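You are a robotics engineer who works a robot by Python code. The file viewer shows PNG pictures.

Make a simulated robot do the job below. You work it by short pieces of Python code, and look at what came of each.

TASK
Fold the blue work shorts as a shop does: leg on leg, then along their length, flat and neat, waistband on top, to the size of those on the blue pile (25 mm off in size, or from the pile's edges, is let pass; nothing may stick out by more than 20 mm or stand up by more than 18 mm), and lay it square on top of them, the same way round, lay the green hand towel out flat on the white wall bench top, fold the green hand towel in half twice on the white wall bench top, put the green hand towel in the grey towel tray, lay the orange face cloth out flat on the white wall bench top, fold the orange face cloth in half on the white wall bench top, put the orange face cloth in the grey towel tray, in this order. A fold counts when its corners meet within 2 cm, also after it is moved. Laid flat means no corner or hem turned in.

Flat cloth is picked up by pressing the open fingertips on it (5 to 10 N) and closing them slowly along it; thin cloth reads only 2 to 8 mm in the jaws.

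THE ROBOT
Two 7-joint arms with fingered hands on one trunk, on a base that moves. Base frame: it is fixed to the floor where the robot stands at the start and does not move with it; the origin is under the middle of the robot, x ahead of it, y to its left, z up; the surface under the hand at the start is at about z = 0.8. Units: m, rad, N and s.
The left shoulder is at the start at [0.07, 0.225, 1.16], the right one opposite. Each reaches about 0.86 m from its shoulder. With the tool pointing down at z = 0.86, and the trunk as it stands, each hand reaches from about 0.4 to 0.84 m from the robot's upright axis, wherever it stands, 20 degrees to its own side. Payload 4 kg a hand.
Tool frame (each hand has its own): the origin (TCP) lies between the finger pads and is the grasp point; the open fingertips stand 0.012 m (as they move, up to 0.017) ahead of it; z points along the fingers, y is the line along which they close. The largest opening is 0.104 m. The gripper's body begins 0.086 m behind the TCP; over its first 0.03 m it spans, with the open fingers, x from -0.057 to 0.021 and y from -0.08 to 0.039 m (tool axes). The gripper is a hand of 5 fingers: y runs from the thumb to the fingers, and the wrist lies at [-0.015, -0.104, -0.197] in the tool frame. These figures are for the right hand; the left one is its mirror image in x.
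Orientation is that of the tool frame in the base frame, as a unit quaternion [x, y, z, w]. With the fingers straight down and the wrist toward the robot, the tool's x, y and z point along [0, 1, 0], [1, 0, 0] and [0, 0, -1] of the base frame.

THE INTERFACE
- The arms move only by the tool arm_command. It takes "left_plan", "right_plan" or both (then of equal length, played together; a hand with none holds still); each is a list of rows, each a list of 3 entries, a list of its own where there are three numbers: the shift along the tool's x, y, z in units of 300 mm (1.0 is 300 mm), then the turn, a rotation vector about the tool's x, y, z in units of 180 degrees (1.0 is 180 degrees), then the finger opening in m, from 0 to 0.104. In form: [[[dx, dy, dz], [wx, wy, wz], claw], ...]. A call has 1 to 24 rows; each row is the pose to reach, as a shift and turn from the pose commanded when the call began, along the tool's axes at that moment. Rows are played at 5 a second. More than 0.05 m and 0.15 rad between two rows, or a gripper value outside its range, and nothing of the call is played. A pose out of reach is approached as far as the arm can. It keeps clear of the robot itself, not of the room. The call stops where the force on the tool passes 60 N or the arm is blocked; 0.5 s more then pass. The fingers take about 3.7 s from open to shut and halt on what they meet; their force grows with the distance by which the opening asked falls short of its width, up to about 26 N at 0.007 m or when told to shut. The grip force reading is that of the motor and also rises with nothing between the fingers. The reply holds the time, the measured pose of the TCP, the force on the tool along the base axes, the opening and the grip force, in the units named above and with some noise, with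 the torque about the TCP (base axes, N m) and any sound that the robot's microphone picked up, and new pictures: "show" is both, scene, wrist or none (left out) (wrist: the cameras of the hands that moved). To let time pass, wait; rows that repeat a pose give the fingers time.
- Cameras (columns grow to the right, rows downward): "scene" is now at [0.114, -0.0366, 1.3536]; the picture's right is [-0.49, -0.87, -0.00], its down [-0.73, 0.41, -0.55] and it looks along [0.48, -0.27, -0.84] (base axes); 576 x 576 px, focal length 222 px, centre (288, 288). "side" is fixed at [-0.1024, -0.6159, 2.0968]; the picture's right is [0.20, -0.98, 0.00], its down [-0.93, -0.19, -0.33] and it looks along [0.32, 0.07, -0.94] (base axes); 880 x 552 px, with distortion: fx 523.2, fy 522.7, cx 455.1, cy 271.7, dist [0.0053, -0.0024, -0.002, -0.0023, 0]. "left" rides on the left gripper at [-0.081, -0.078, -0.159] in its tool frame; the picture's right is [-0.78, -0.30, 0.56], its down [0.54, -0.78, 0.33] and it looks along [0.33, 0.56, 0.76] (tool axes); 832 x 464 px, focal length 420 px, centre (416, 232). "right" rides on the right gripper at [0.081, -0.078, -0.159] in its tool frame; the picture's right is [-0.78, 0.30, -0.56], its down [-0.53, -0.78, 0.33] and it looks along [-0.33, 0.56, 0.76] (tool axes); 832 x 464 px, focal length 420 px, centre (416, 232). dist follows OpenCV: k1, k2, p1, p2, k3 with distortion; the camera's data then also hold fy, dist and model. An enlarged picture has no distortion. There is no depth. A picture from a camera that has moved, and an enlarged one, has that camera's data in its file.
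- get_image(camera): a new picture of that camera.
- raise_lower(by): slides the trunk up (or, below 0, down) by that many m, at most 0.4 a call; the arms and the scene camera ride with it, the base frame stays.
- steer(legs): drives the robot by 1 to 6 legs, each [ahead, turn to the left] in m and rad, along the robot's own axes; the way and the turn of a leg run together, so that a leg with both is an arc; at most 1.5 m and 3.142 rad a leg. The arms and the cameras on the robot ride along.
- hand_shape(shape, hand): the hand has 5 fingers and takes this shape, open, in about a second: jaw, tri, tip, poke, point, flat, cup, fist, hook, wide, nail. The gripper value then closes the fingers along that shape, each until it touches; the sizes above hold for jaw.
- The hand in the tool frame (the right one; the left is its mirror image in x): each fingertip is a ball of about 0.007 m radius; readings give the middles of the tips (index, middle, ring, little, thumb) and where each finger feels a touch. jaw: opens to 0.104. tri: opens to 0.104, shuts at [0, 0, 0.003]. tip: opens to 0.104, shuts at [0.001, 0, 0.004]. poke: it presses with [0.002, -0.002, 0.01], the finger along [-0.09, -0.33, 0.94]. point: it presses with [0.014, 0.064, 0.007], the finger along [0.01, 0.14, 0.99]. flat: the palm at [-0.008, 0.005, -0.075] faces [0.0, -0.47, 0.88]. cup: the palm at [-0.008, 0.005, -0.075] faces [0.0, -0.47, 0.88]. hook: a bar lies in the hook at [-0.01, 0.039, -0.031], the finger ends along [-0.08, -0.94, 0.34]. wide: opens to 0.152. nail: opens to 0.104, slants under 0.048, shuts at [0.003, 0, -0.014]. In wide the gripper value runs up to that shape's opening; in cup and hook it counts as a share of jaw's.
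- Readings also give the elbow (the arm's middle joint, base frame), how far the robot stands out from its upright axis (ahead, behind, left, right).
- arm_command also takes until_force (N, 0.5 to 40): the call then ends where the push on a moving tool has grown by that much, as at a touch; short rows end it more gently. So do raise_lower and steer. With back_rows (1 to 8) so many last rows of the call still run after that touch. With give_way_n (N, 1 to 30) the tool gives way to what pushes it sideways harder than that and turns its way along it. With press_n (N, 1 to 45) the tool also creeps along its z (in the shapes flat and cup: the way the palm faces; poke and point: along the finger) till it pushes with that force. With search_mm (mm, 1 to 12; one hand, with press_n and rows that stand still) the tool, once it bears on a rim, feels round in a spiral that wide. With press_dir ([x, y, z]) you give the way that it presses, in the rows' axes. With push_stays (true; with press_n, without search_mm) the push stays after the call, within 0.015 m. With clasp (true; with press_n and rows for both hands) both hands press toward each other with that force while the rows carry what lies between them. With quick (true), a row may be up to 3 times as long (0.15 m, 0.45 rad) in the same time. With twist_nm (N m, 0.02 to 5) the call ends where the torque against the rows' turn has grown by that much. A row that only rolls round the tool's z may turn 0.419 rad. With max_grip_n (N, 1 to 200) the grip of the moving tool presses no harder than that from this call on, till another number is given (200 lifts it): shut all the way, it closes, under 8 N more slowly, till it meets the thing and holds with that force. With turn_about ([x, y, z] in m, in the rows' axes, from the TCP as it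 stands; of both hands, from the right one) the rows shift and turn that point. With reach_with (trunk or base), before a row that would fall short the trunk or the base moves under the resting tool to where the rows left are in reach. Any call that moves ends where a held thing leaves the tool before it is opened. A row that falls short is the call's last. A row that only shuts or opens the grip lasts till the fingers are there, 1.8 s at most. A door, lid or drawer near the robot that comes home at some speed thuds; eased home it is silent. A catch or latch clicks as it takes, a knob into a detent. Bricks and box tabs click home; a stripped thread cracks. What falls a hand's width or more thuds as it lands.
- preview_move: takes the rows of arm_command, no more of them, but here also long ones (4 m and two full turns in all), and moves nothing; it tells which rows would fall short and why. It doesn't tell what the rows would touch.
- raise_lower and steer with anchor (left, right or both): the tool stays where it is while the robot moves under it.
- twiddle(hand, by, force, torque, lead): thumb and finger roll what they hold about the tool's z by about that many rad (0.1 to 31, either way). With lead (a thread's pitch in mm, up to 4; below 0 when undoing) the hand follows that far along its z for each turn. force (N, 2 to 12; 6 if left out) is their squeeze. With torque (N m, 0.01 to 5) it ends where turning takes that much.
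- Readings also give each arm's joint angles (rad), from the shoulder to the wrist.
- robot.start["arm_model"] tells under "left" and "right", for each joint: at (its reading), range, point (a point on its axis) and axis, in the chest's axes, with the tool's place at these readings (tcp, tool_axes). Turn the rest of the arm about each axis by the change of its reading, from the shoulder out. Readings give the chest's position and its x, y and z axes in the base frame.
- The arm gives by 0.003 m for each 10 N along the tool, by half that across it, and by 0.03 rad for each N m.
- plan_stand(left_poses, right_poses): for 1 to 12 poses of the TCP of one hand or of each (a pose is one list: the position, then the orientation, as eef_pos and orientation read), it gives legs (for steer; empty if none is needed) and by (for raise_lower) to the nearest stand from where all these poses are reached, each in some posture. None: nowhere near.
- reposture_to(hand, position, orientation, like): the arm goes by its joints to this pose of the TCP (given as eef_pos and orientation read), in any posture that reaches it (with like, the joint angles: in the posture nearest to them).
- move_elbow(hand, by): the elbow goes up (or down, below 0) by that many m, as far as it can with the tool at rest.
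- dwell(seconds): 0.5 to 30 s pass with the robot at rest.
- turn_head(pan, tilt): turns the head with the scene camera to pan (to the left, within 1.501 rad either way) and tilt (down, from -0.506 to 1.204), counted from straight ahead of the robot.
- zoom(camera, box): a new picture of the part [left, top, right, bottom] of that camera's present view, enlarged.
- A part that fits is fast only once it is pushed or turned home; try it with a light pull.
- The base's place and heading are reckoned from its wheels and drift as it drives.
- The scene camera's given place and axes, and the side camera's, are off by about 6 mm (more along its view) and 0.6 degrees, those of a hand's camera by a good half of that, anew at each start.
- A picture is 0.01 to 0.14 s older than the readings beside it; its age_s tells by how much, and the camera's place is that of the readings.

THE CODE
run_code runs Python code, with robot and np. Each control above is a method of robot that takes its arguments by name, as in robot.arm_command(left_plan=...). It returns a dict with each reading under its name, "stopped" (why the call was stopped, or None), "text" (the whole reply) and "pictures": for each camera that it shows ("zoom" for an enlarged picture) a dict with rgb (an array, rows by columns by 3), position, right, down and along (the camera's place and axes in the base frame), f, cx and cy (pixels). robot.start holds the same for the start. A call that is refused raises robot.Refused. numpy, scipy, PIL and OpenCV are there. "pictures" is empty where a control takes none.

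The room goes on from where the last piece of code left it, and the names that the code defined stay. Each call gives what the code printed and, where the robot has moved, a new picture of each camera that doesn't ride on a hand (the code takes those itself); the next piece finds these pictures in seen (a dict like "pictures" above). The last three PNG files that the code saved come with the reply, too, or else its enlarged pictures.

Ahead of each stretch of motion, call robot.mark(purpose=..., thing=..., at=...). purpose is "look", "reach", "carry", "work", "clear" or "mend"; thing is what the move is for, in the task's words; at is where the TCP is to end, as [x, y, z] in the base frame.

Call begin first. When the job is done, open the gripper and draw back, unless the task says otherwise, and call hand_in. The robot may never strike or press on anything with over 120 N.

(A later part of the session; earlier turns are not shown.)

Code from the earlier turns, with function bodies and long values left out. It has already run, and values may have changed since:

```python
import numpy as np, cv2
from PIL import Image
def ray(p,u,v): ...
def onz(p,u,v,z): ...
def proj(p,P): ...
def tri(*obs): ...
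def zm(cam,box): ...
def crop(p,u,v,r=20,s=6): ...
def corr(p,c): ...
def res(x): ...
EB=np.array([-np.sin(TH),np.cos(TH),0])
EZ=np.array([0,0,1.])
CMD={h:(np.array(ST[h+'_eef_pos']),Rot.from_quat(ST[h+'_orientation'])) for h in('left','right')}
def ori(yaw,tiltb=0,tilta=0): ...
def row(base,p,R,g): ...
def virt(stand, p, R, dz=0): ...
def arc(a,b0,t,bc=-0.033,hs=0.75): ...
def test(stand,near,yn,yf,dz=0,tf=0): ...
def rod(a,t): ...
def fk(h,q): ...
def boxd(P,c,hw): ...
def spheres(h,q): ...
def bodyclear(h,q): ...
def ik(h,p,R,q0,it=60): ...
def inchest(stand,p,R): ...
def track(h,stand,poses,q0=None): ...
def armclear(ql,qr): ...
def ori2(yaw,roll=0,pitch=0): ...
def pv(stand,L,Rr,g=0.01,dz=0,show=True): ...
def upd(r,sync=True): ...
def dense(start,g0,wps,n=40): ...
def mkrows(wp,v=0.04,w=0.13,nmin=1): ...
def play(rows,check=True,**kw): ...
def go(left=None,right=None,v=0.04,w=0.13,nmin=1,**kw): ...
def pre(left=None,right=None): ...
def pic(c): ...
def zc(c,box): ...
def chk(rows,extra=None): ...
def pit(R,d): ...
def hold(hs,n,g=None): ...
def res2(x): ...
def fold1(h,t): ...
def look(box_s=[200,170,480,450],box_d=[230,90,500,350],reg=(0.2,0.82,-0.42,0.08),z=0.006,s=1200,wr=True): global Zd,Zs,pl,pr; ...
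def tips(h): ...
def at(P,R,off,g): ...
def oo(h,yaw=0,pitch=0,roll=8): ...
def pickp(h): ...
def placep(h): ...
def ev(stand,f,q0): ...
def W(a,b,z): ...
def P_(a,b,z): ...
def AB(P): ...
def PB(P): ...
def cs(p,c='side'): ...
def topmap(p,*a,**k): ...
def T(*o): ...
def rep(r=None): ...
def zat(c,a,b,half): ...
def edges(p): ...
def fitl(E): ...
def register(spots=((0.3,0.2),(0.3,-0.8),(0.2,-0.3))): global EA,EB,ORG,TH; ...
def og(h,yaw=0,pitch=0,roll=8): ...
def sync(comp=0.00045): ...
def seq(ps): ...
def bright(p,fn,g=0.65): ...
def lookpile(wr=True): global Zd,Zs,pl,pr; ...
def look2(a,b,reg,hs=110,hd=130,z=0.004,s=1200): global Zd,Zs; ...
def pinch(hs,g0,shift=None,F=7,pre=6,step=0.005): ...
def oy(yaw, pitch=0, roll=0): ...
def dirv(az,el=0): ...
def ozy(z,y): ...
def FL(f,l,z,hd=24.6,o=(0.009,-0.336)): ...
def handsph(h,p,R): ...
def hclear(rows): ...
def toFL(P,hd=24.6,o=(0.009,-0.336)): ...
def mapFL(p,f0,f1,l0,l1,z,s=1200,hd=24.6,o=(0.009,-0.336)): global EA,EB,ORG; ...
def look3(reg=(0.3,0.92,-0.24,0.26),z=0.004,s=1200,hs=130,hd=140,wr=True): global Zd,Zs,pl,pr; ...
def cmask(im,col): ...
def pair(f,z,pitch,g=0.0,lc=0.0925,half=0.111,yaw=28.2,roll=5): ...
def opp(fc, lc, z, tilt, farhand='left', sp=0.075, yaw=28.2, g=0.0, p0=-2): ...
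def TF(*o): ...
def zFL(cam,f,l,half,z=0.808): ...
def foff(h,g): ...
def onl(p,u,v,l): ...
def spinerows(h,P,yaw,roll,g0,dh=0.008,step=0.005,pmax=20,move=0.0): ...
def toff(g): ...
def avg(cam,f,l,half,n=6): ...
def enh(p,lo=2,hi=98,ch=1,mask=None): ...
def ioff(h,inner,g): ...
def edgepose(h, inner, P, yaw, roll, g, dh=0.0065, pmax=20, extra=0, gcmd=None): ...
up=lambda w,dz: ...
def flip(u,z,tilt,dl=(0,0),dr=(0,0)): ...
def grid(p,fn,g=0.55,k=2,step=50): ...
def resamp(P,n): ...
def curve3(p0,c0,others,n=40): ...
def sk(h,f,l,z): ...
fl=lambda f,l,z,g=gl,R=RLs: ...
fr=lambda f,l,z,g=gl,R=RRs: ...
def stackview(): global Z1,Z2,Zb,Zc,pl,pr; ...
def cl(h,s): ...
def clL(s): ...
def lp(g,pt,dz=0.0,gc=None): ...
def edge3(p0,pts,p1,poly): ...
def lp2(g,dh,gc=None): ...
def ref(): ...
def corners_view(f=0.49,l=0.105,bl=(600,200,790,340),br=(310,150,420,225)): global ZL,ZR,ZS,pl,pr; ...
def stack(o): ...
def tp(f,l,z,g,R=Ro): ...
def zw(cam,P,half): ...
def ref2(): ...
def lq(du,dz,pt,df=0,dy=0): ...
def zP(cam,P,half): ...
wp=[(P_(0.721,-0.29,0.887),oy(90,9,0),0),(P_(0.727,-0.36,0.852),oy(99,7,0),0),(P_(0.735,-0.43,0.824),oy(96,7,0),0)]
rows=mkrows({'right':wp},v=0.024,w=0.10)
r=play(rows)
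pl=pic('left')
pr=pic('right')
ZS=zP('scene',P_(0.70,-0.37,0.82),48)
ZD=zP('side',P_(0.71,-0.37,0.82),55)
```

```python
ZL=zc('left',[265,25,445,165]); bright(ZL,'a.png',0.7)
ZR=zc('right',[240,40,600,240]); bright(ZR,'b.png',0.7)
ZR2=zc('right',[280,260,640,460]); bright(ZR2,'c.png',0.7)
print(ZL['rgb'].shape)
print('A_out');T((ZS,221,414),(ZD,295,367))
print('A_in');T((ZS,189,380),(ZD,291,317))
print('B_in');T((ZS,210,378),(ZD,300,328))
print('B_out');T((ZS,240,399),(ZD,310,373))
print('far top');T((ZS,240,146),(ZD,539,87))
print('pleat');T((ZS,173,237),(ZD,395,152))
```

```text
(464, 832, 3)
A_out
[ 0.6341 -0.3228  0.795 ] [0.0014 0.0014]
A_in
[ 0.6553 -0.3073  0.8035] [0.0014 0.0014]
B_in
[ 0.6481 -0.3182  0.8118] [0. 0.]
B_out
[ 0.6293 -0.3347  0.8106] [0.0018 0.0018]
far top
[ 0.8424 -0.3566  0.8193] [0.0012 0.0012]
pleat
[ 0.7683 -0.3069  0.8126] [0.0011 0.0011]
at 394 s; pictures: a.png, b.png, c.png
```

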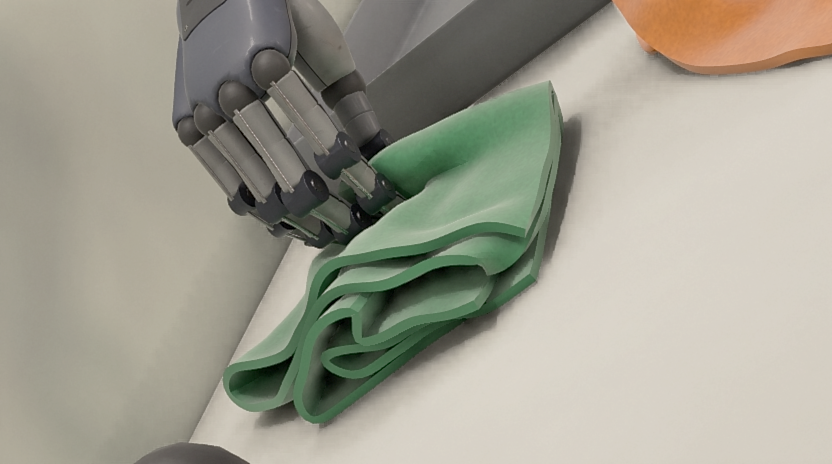

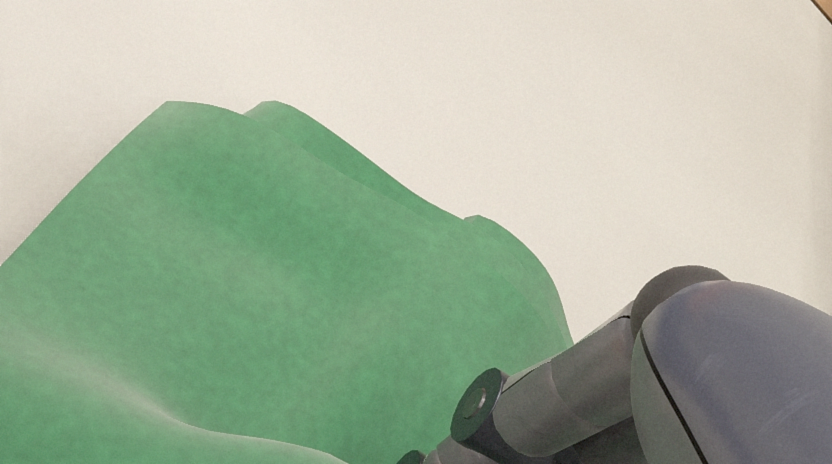

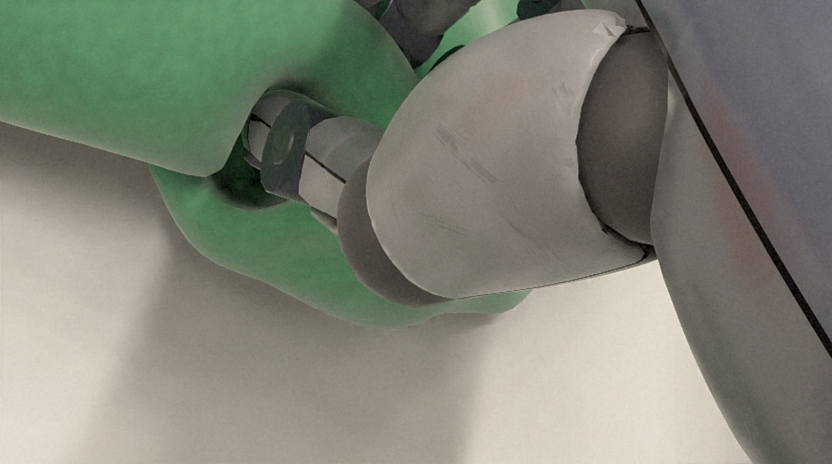

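```python
sync()
for pt in (-15,0,10):
    wp=[(P_(0.732,-0.405,0.90),oy(93,-5,0),0),(P_(0.735,-0.37,0.99),oy(80,-18,0),0),(P_(0.765,-0.33,1.025),oy(30,(pt-18)/2,0),0),(P_(0.80,-0.30,1.005),oy(-20,pt,0),0)]
    rows=mkrows({'right':wp},v=0.035,w=0.12); print(pt,len(rows['right']))
    later=[(P_(0.70,-0.25,0.96),oy(-25,pt,0),0),(P_(0.58,-0.19,0.91),oy(-5,5,0),0),(P_(0.44,-0.11,0.825),oy(10,7,0),0)]
    print(chk({'right':rows['right'][1::2]},{'right':later}))
```

```text
-15 20
every row is in reach
0 20
every row is in reach
10 21
every row is in reach
at 394 s; pictures: scene, side
```

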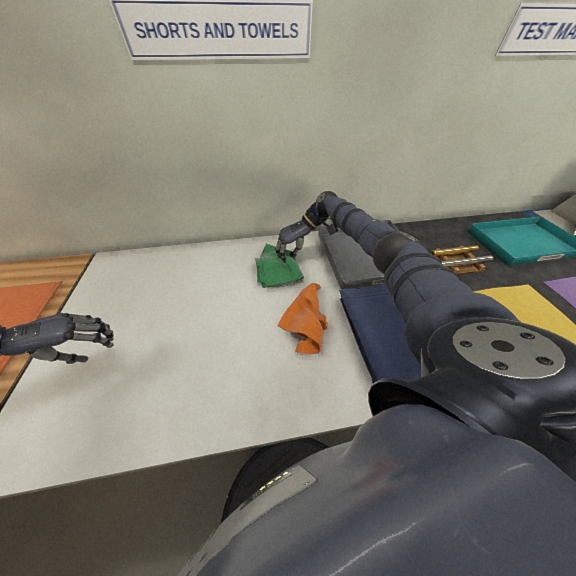

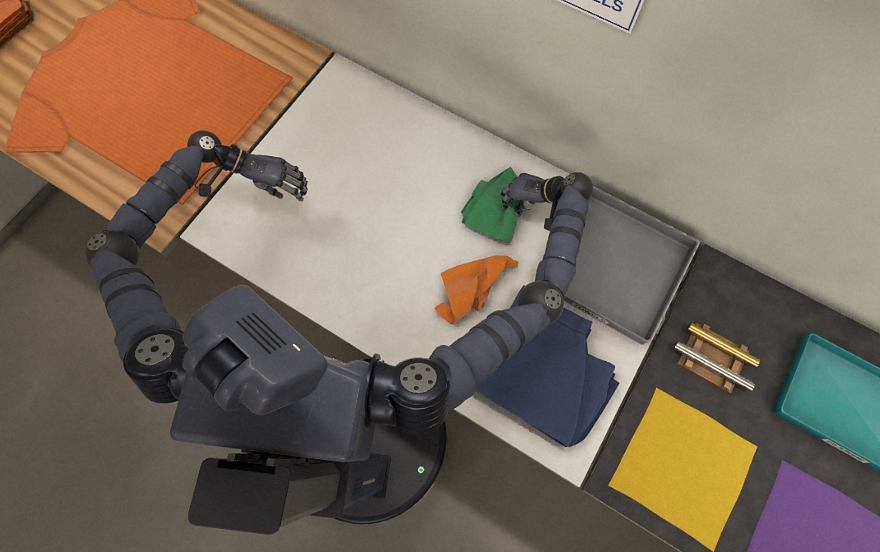

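```python
wp=[(P_(0.732,-0.405,0.90),oy(93,-5,0),0),(P_(0.735,-0.37,0.99),oy(80,-18,0),0),(P_(0.765,-0.33,1.025),oy(30,-17,0),0),(P_(0.795,-0.30,1.005),oy(-20,-15,0),0)]
rows=mkrows({'right':wp},v=0.03,w=0.11)
robot.mark(purpose='mend',thing='green hand towel',at=list(map(float,wp[-1][0])))
r=play(rows); rep(r)
import time; time.sleep(1.5)
pl=pic('left'); pr=pic('right'); bright({'rgb':np.vstack([pl['rgb'],pr['rgb']])},'a.png',0.9)
ZS=zP('scene',P_(0.79,-0.30,0.91),42); bright(ZS,'b.png',0.7)
ZD=zP('side',P_(0.79,-0.30,0.9),50); bright(ZD,'c.png',0.8)
```

```text
left [0.436  0.0744 0.8847] F [ 1.2  2.  -0.8] open 0.0498 gf 0.1 q [ 1.17  0.82 -1.27  1.24  2.27 -1.26 -1.47]
right [ 0.7975 -0.301   1.0006] F [-1.  0.  2.] open 0.0065 gf 26.2 q [ 1.59  0.37 -1.33  0.63  1.04 -1.54  1.01]
t 398.9 stopped None chest [ 0.01  -0.335  1.163] hd 24.6
at 401 s; pictures: scene, side, a.png, b.png, c.png
```

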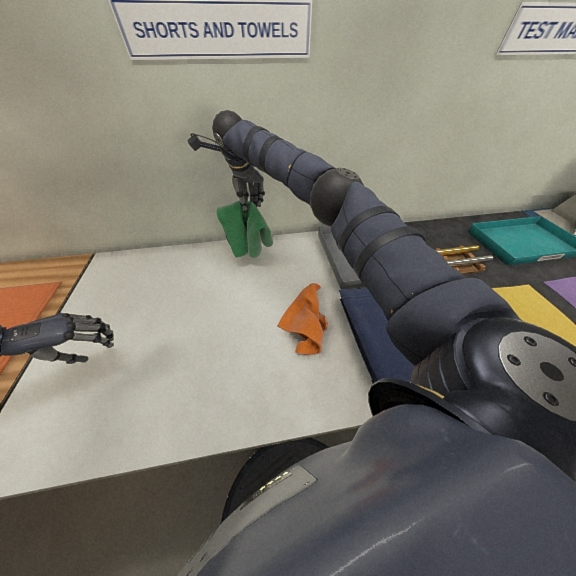

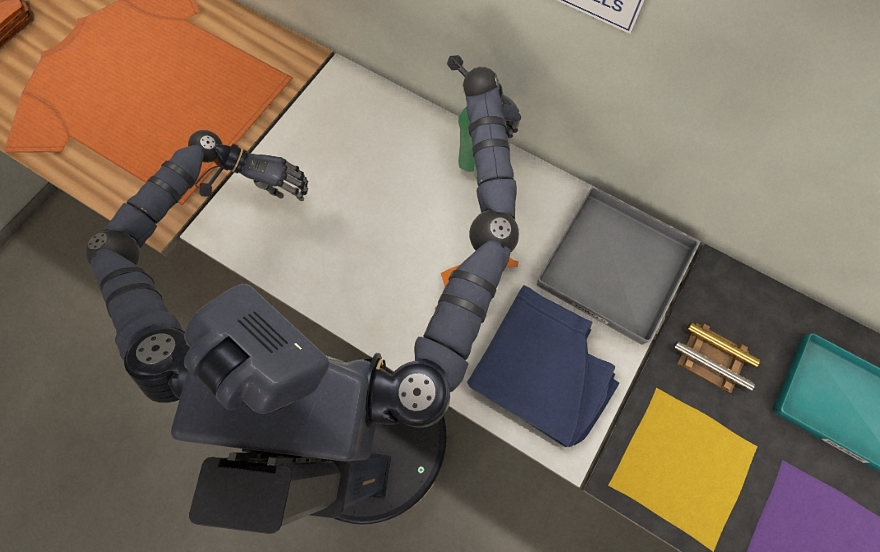

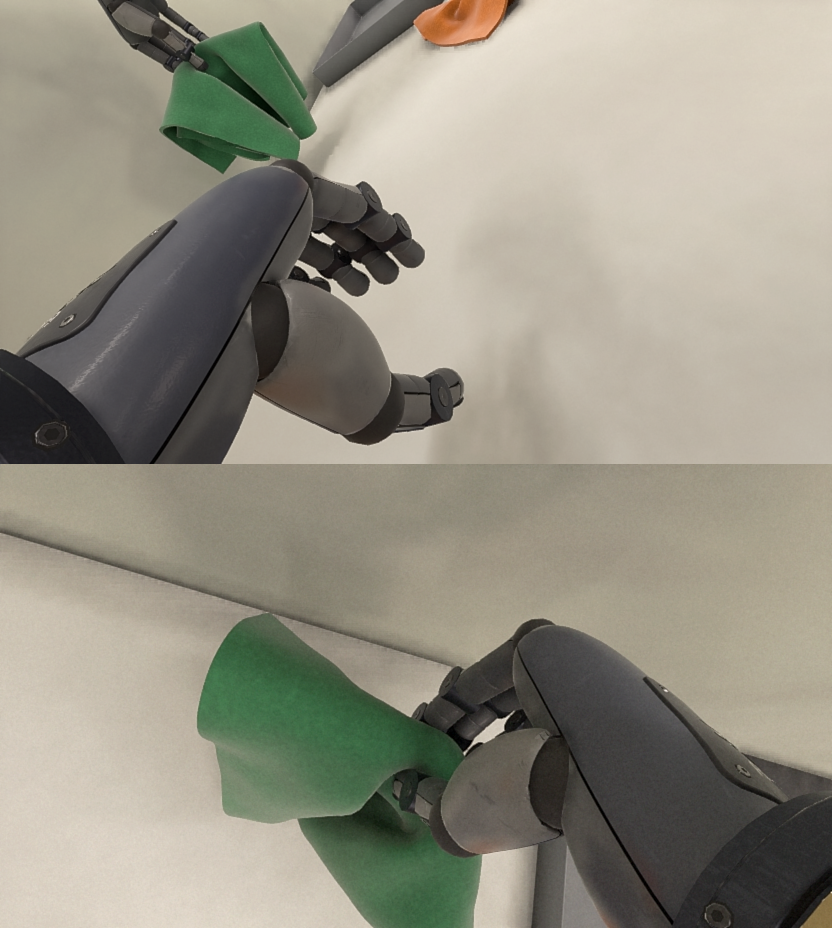

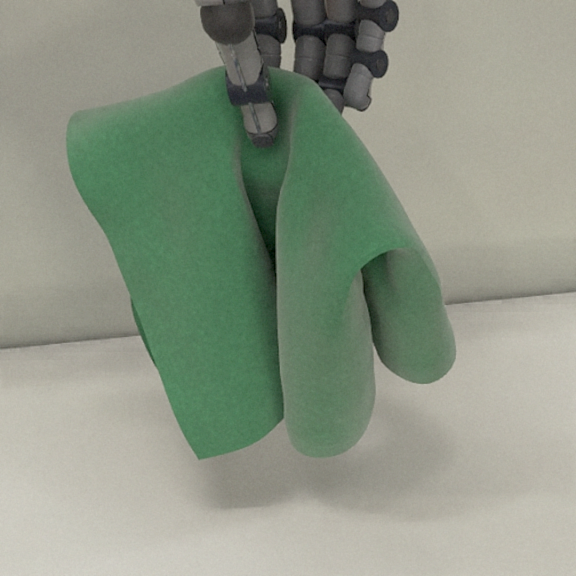

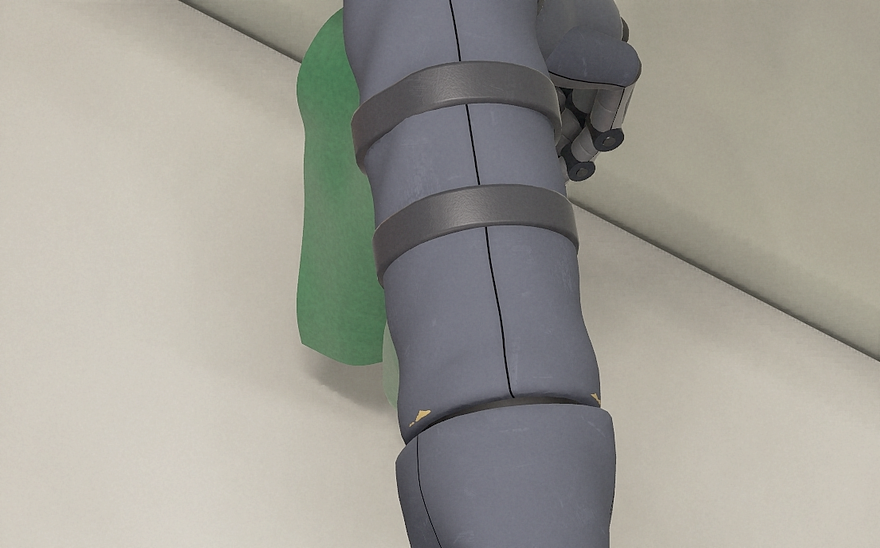

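```python
ZL=zc('left',[110,10,390,180]); bright(ZL,'a.png',0.65)
ZS=zP('scene',P_(0.79,-0.30,0.91),42); bright(ZS,'b.png',0.6)
ZR=zc('right',[100,120,640,464]); bright(ZR,'c.png',0.6)
```

```text
at 401 s; pictures: a.png, b.png, c.png
```

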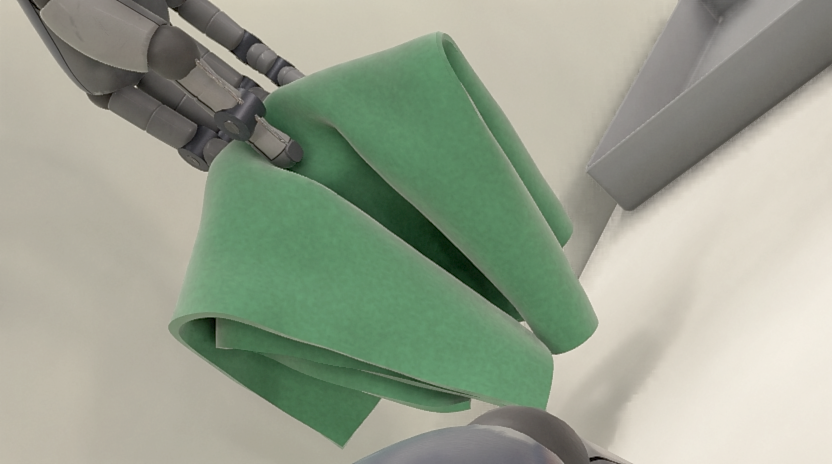

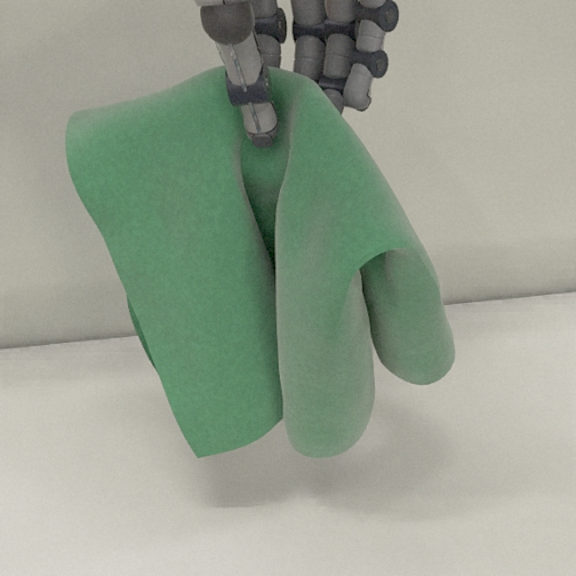

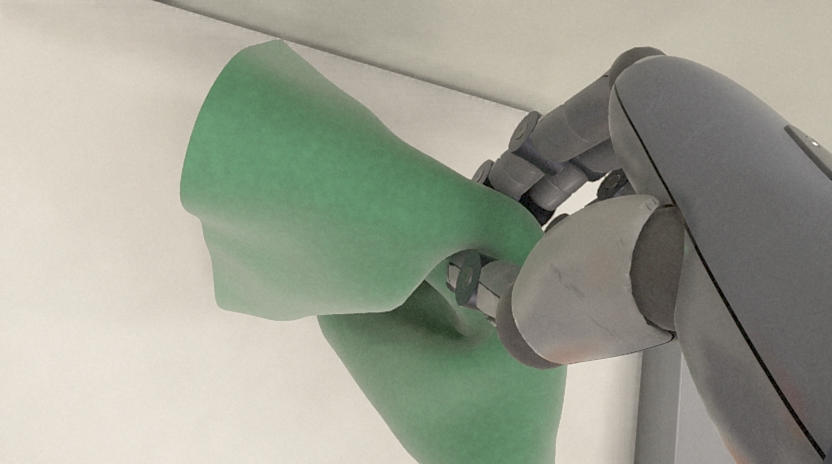

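```python
print('A_out');T((ZS,198,457),(ZL,545,412))
print('A far');T((ZS,330,456),(ZL,583,340))
print('B far');T((ZS,425,383),(ZL,568,240))
print('near spine');T((ZS,70,135),(ZL,175,322))
print('far spine');T((ZS,400,250),(ZL,440,35))
print('B_out');T((ZS,150,365),(ZL,343,447))
print(PB(tips('right')[1]),PB(tips('right')[4]))
```

```text
A_out
[ 0.753  -0.2416  0.8427] [0.0014 0.0014]
A far
[ 0.7557 -0.3071  0.8362] [0.0055 0.0055]
B far
[ 0.7599 -0.3612  0.8703] [0.0024 0.0024]
near spine
[ 0.8269 -0.207   0.9865] [0.0034 0.0034]
far spine
[ 0.7132 -0.3519  0.9827] [0.0033 0.0033]
B_out
[ 0.8123 -0.2114  0.8835] [0.0238 0.0238]
[ 0.80379951 -0.31701635  0.99374891] [ 0.79255193 -0.30016208  1.00129646]
at 401 s; pictures: none, as the robot has not moved
```

```python
wp=[(P_(0.775,-0.287,0.962),oy(-22,-10,0),0),(P_(0.70,-0.24,0.942),oy(-24,-3,0),0),(P_(0.615,-0.187,0.908),oy(-24,3,0),0)]
rows=mkrows({'right':wp},v=0.024,w=0.09); print(len(rows['right']),chk(rows))
robot.mark(purpose='mend',thing='green hand towel',at=list(map(float,wp[-1][0])))
r=play(rows); rep(r)
pl=pic('left'); pr=pic('right'); bright({'rgb':np.vstack([pl['rgb'],pr['rgb']])},'a.png',0.9)
ZS=zP('scene',P_(0.66,-0.21,0.85),50); bright(ZS,'b.png',0.7)
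ZD=zP('side',P_(0.66,-0.21,0.85),55); bright(ZD,'c.png',0.8)
```

```text
11 every row is in reach
left [0.4358 0.0744 0.885 ] F [1.1 1.4 0. ] open 0.0498 gf 0.0 q [ 1.17  0.82 -1.27  1.24  2.27 -1.26 -1.46]
right [ 0.617  -0.1878  0.9038] F [ 0.8 -0.6  0.3] open 0.0065 gf 25.9 q [ 1.42  0.33 -1.55  1.48  0.79 -1.82  1.92]
t 404.1 stopped None chest [ 0.009 -0.335  1.161] hd 24.6
at 405 s; pictures: scene, side, a.png, b.png, c.png
```

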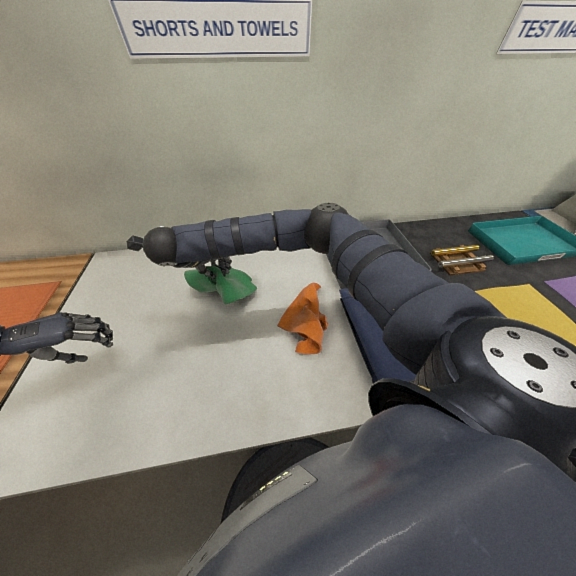

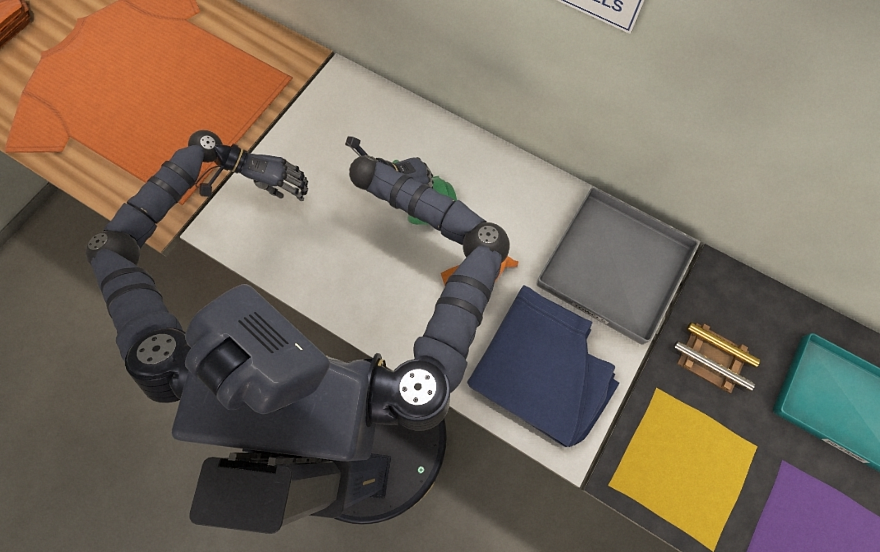

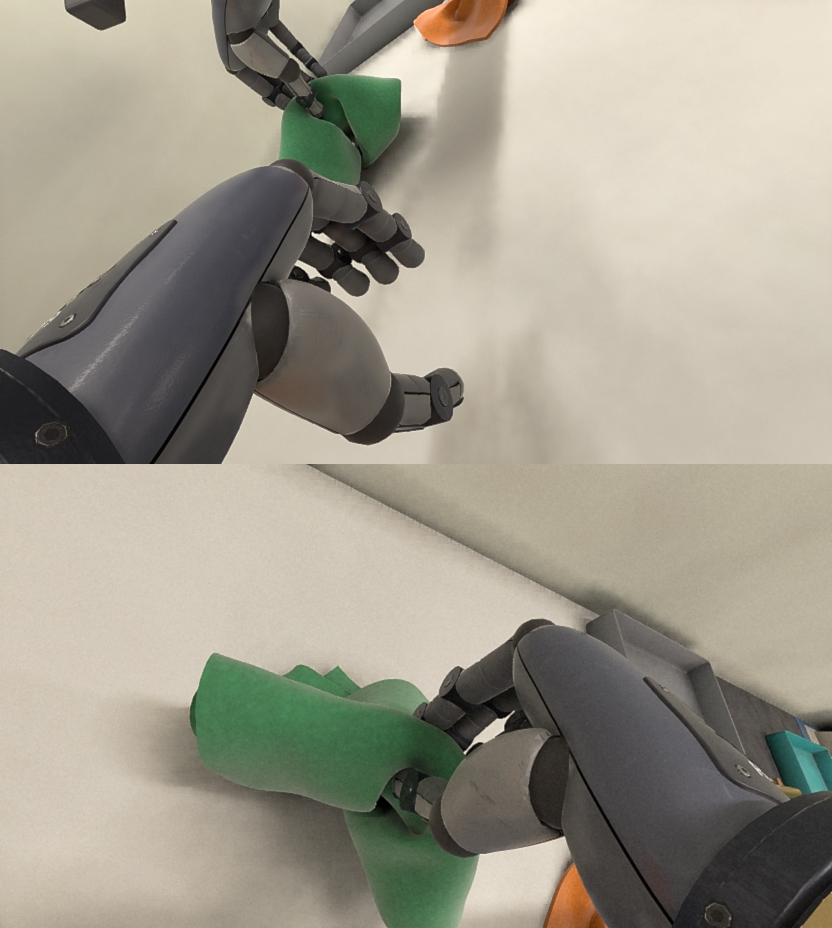

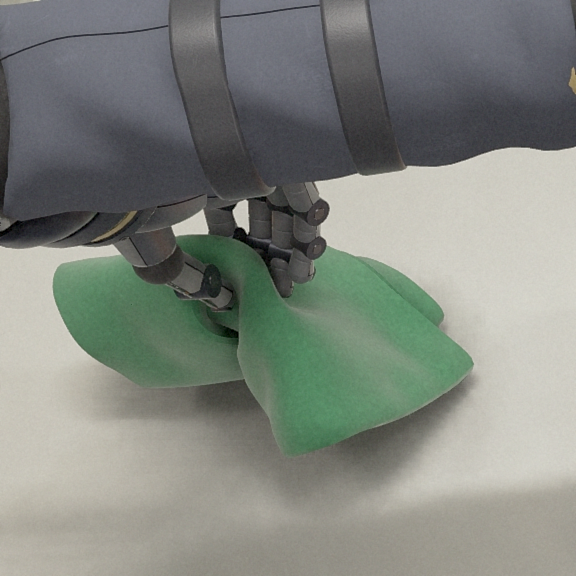

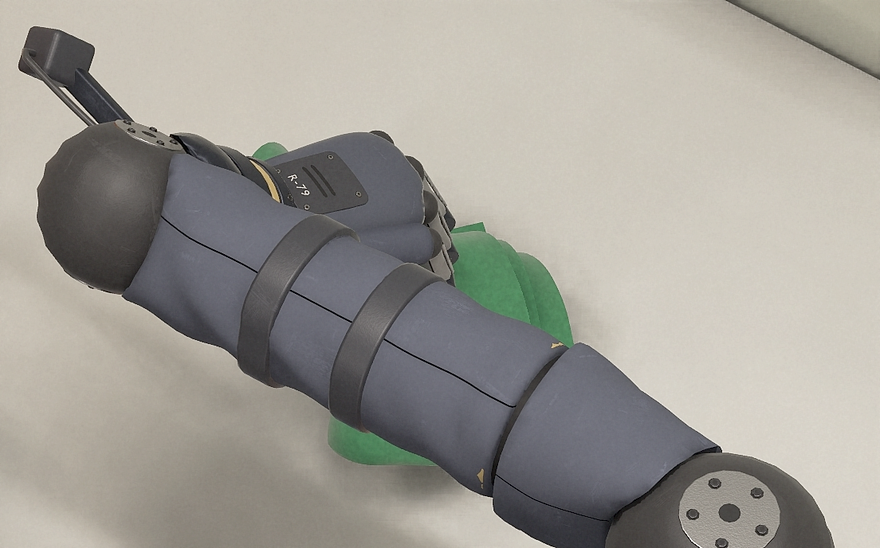

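```python
wp=[(P_(0.56,-0.180,0.880),oy(-17,5,0),0),(P_(0.505,-0.183,0.853),oy(-3,7,0),0),(P_(0.455,-0.192,0.827),oy(16,9,0),0)]
rows=mkrows({'right':wp},v=0.022,w=0.10); print(len(rows['right']),chk(rows))
print(hclear({'right':rows['right'],'left':[(CMD['left'][0],CMD['left'][1],0.05)]*len(rows['right'])}))
robot.mark(purpose='mend',thing='green hand towel',at=list(map(float,wp[-1][0])))
r=play(rows); rep(r)
pl=pic('left'); pr=pic('right'); bright({'rgb':np.vstack([pl['rgb'],pr['rgb']])},'a.png',0.9)
ZS=zP('scene',P_(0.51,-0.18,0.82),60); bright(ZS,'b.png',0.7)
ZD=zP('side',P_(0.51,-0.18,0.82),55); bright(ZD,'c.png',0.8)
```

```text
9 every row is in reach
[0.155 0.139 0.127 0.123 0.127 0.138 0.154 0.173 0.194]
left [0.4354 0.0737 0.8852] F [2.2 0.9 0.7] open 0.0498 gf 0.1 q [ 1.17  0.82 -1.27  1.24  2.27 -1.26 -1.46]
right [ 0.4574 -0.1927  0.8286] F [ 2.7 -0.6  9.8] open 0.0061 gf 25.7 q [ 1.32  0.44 -1.86  2.11  0.41 -1.66  1.94]
t 407.0 stopped None chest [ 0.009 -0.336  1.161] hd 24.6
at 407 s; pictures: scene, side, a.png, b.png, c.png
```

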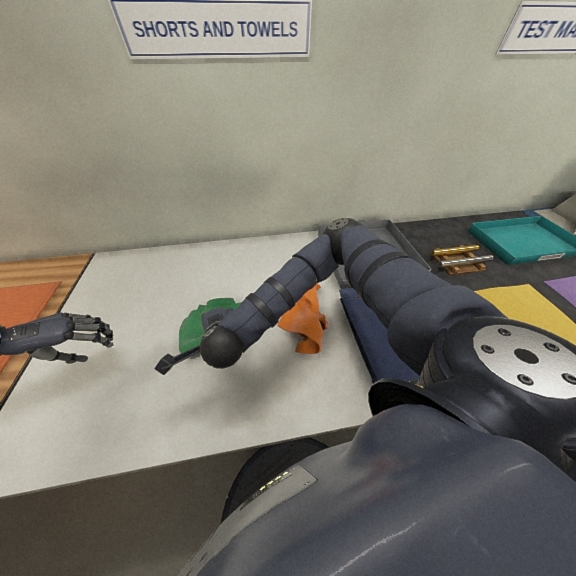

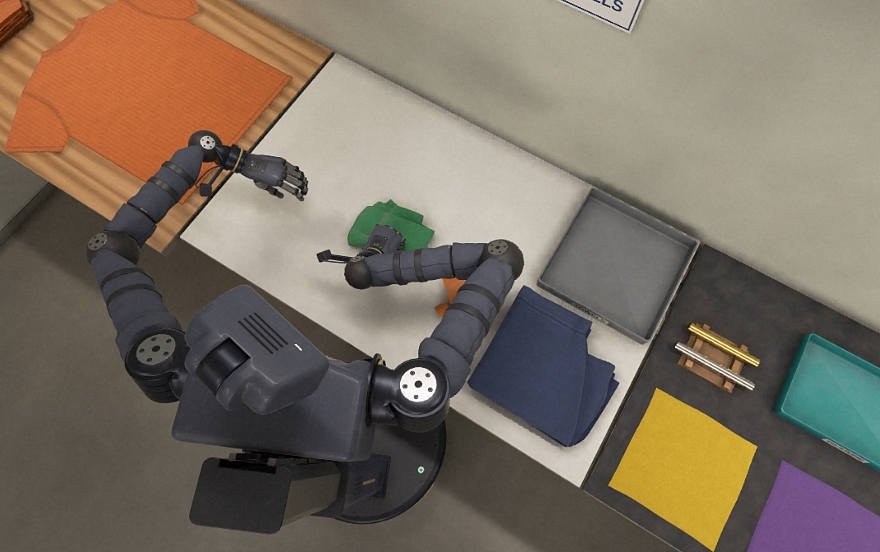

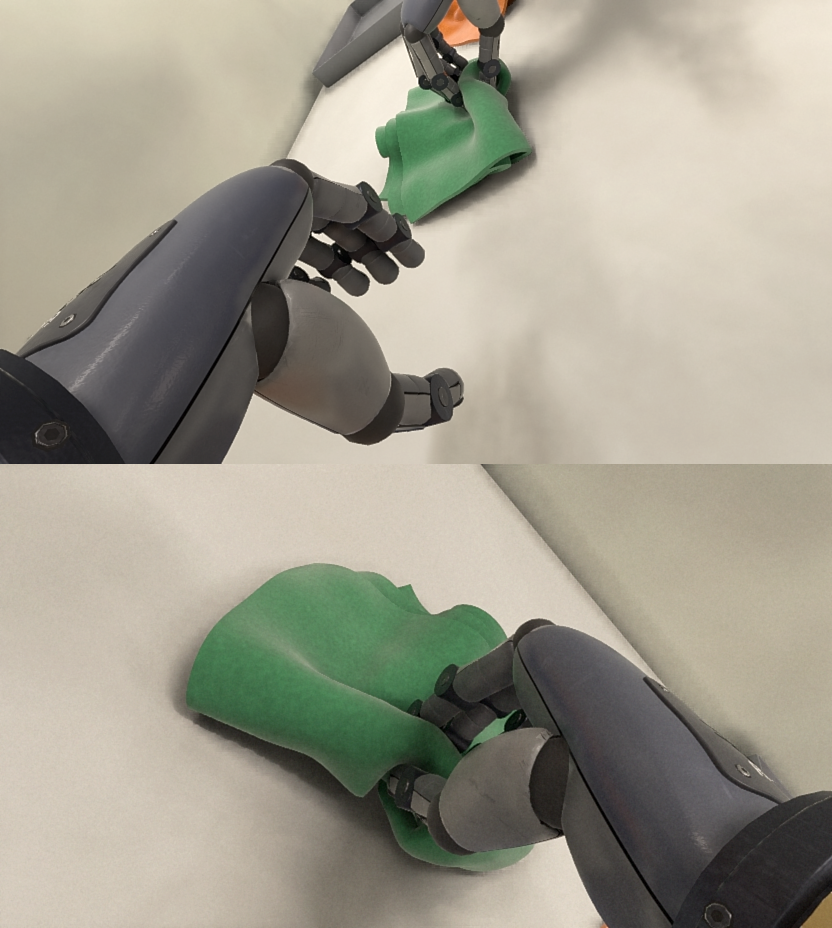

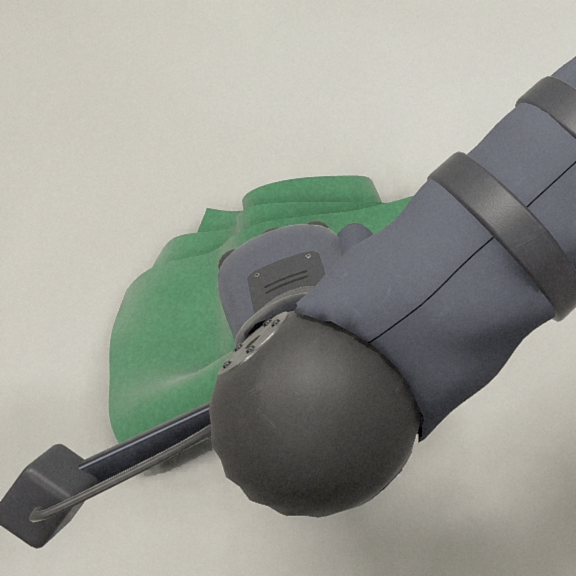

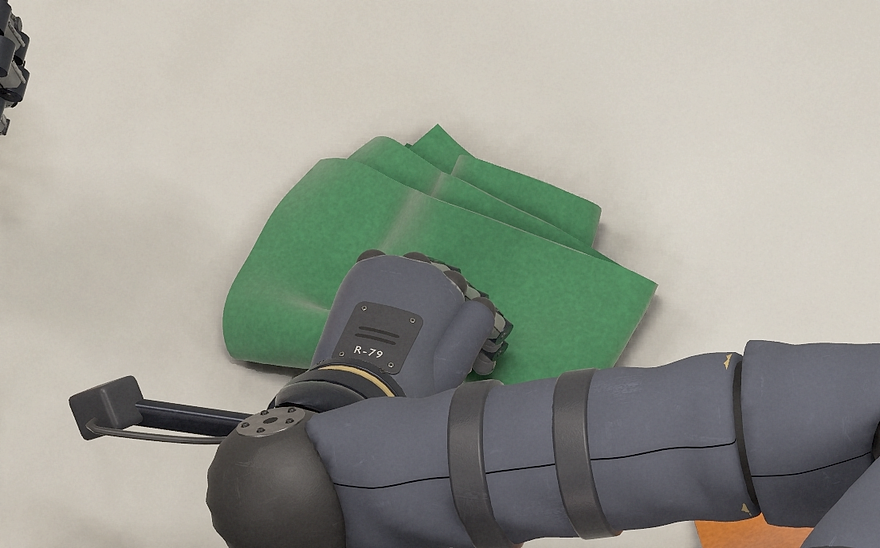

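```python
sync()
p0,R0=CMD['right']; Pf=p0+R0.apply(foff('right',0.006))
w1=at(Pf+EZ*0.002,R0,foff('right',0.022),0.022); w2=at(Pf+EZ*0.006,oy(16,5,0),foff('right',0.04),0.04)
robot.mark(purpose='clear',thing='green hand towel',at=list(map(float,FL(0.45,-0.2,0.97))))
r=play({'right':[w1,w2]})
wp=[(w2[0]+EZ*0.05,oy(20,8,0),0.05),(FL(0.45,-0.12,0.94),oy(45,20,0),0.055),(FL(0.45,-0.2,0.97),oy(65,30,0),0.06)]
rows=mkrows({'right':wp},v=0.03,w=0.12); r=play(rows); rep(r)
r=robot.turn_head(pan=0.0,tilt=0.9); upd(r,False)
ZS=zP('scene',P_(0.51,-0.18,0.82),55); bright(ZS,'a.png',0.7)
ZD=zP('side',P_(0.51,-0.18,0.82),45); bright(ZD,'b.png',0.7)
ZL=zc('left',[290,40,610,240]); bright(ZL,'c.png',0.7)
```

```text
left [0.4357 0.0736 0.8852] F [0.4 0.7 0.4] open 0.0498 gf 0.1 q [ 1.17  0.82 -1.27  1.24  2.27 -1.26 -1.47]
right [ 0.5016 -0.3313  0.9698] F [-1.7  1.1  0.8] open 0.0593 gf 0.2 q [ 1.71  1.52 -2.01  2.37  0.69 -0.25  0.73]
t 410.3 stopped None chest [ 0.009 -0.336  1.163] hd 24.6
at 412 s; pictures: scene, side, a.png, b.png, c.png
```

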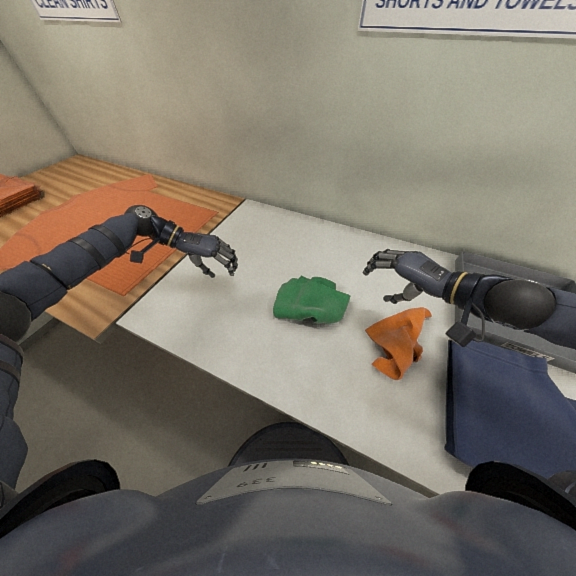

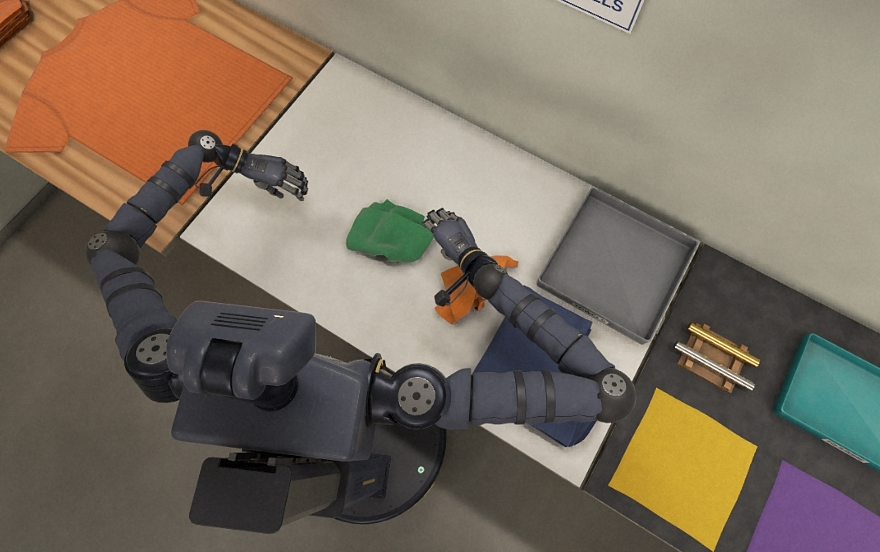

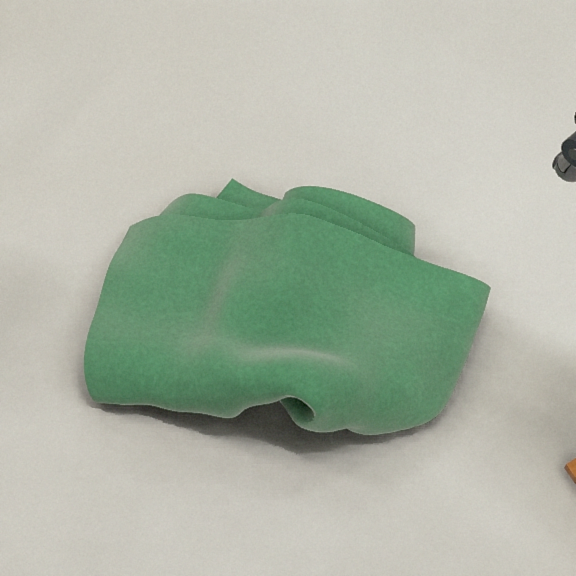

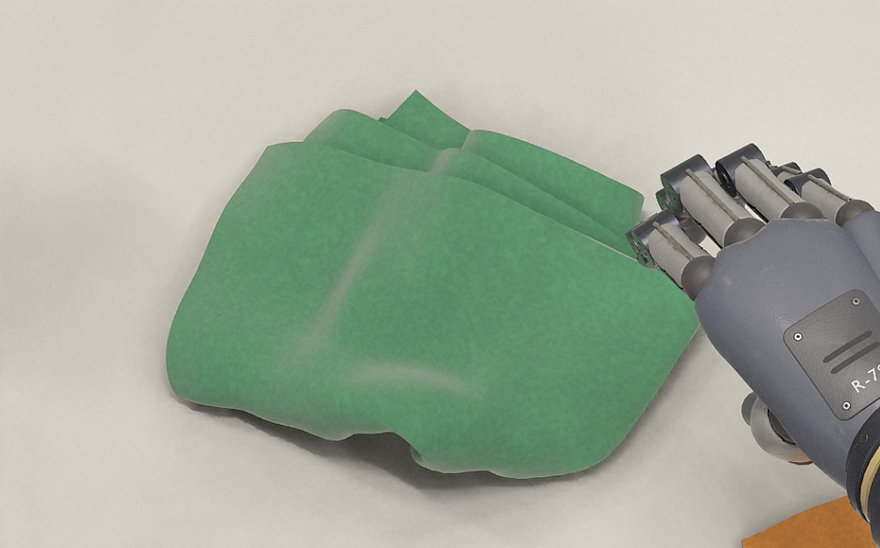

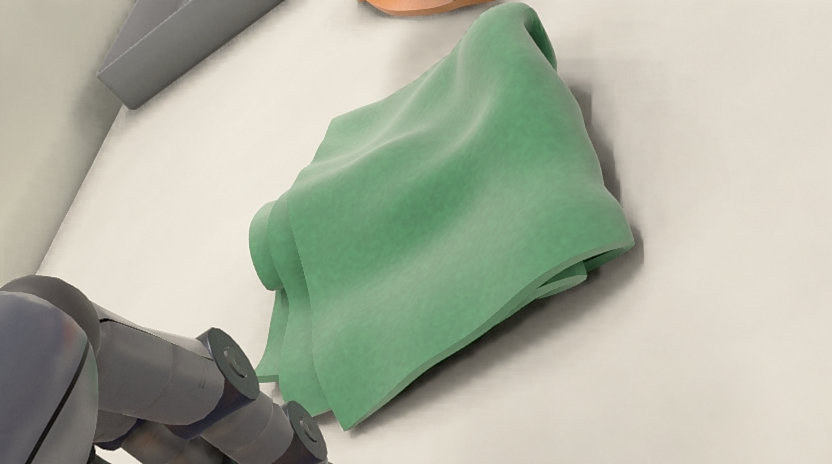

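```python
print('B_out');Bo=T((ZS,130,227),(ZD,268,145),(ZL,345,431))
print('spine');Sp=T((ZS,92,402),(ZD,178,400),(ZL,633,243))
print('A_out');T((ZS,232,179),(ZD,416,90),(ZL,254,376))
print('B_in at',T((ZS,160,216),(ZD,303,142)), T((ZD,303,142),(ZL,330,412)))
e=(Sp-Bo); print(np.degrees(np.arctan2(e[1],e[0])))
ZL2=zc('left',[380,150,520,230]); bright(ZL2,'a.png',0.55)
Image.fromarray(topmap(ZD,0.40,0.64,-0.32,-0.04,0.815,3000)).save('b.png')
```

```text
B_out
[ 0.5285 -0.0706  0.8018] [0.0017 0.0007 0.0022]
spine
[ 0.4074 -0.1067  0.8026] [0.0019 0.0022 0.0035]
A_out
[ 0.583  -0.1156  0.811 ] [0.0012 0.0009 0.0018]
[ 0.5341 -0.088   0.8124] [0.0003 0.0003]
[ 0.5386 -0.0836  0.8032] [0.0016 0.0016]
B_in at [ 0.53413038 -0.08795622  0.81241669] [ 0.53859956 -0.08359659  0.803207  ]
-163.38233656526734
at 412 s; pictures: a.png, b.png
```

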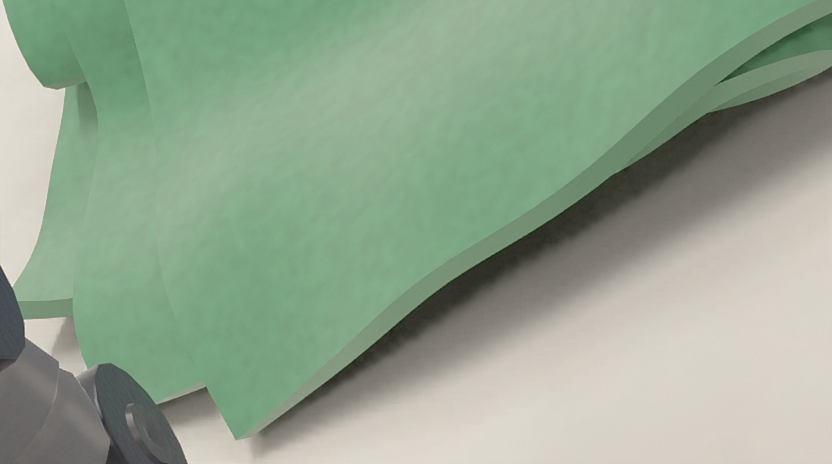

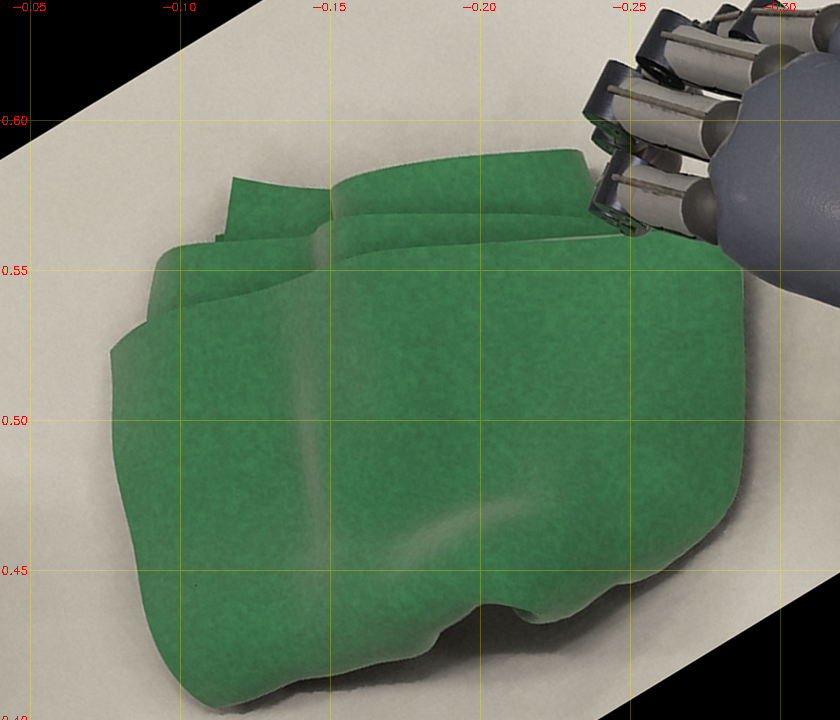

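```python
sync(); 
Pp=P_(0.506,-0.106,0.8150); yw=-83; g0=0.045
w=edgepose('left','f',Pp,yw,0,g0)
wp=[(w[0]+EZ*0.045+EB*0.03,w[1],g0),up(w,0.014),w]
rows=mkrows({'left':wp},v=0.025,w=0.1); print(len(rows['left']),chk(rows))
print(hclear({'left':rows['left'],'right':[(CMD['right'][0],CMD['right'][1],0.05)]*len(rows['left'])}).min())
robot.mark(purpose='mend',thing='green hand towel',at=list(map(float,w[0])))
r=play(rows); rep(r); print(np.array([PB(t) for t in tips('left')]).round(4))
ZL=zw('left',Pp,90); bright(ZL,'a.png',0.7)
ZS=zP('scene',Pp,40); bright(ZS,'b.png',0.7)
```

```text
8 every row is in reach
0.221
left [ 0.4912 -0.0778  0.8179] F [0.6 1.5 7. ] open 0.0452 gf 0.1 q [ 1.2   0.42 -1.44  1.14  2.05 -1.17 -1.38]
right [ 0.501  -0.3307  0.9699] F [-0.5  0.   0.9] open 0.0593 gf 0.0 q [ 1.71  1.51 -2.01  2.37  0.69 -0.26  0.73]
t 413.8 stopped None chest [ 0.009 -0.336  1.163] hd 24.6
[[ 0.4883 -0.1073  0.8185]
 [ 0.5061 -0.1066  0.8183]
 [ 0.5217 -0.104   0.8215]
 [ 0.5379 -0.1043  0.8342]
 [ 0.4869 -0.047   0.8105]]
at 414 s; pictures: scene, side, a.png, b.png
```

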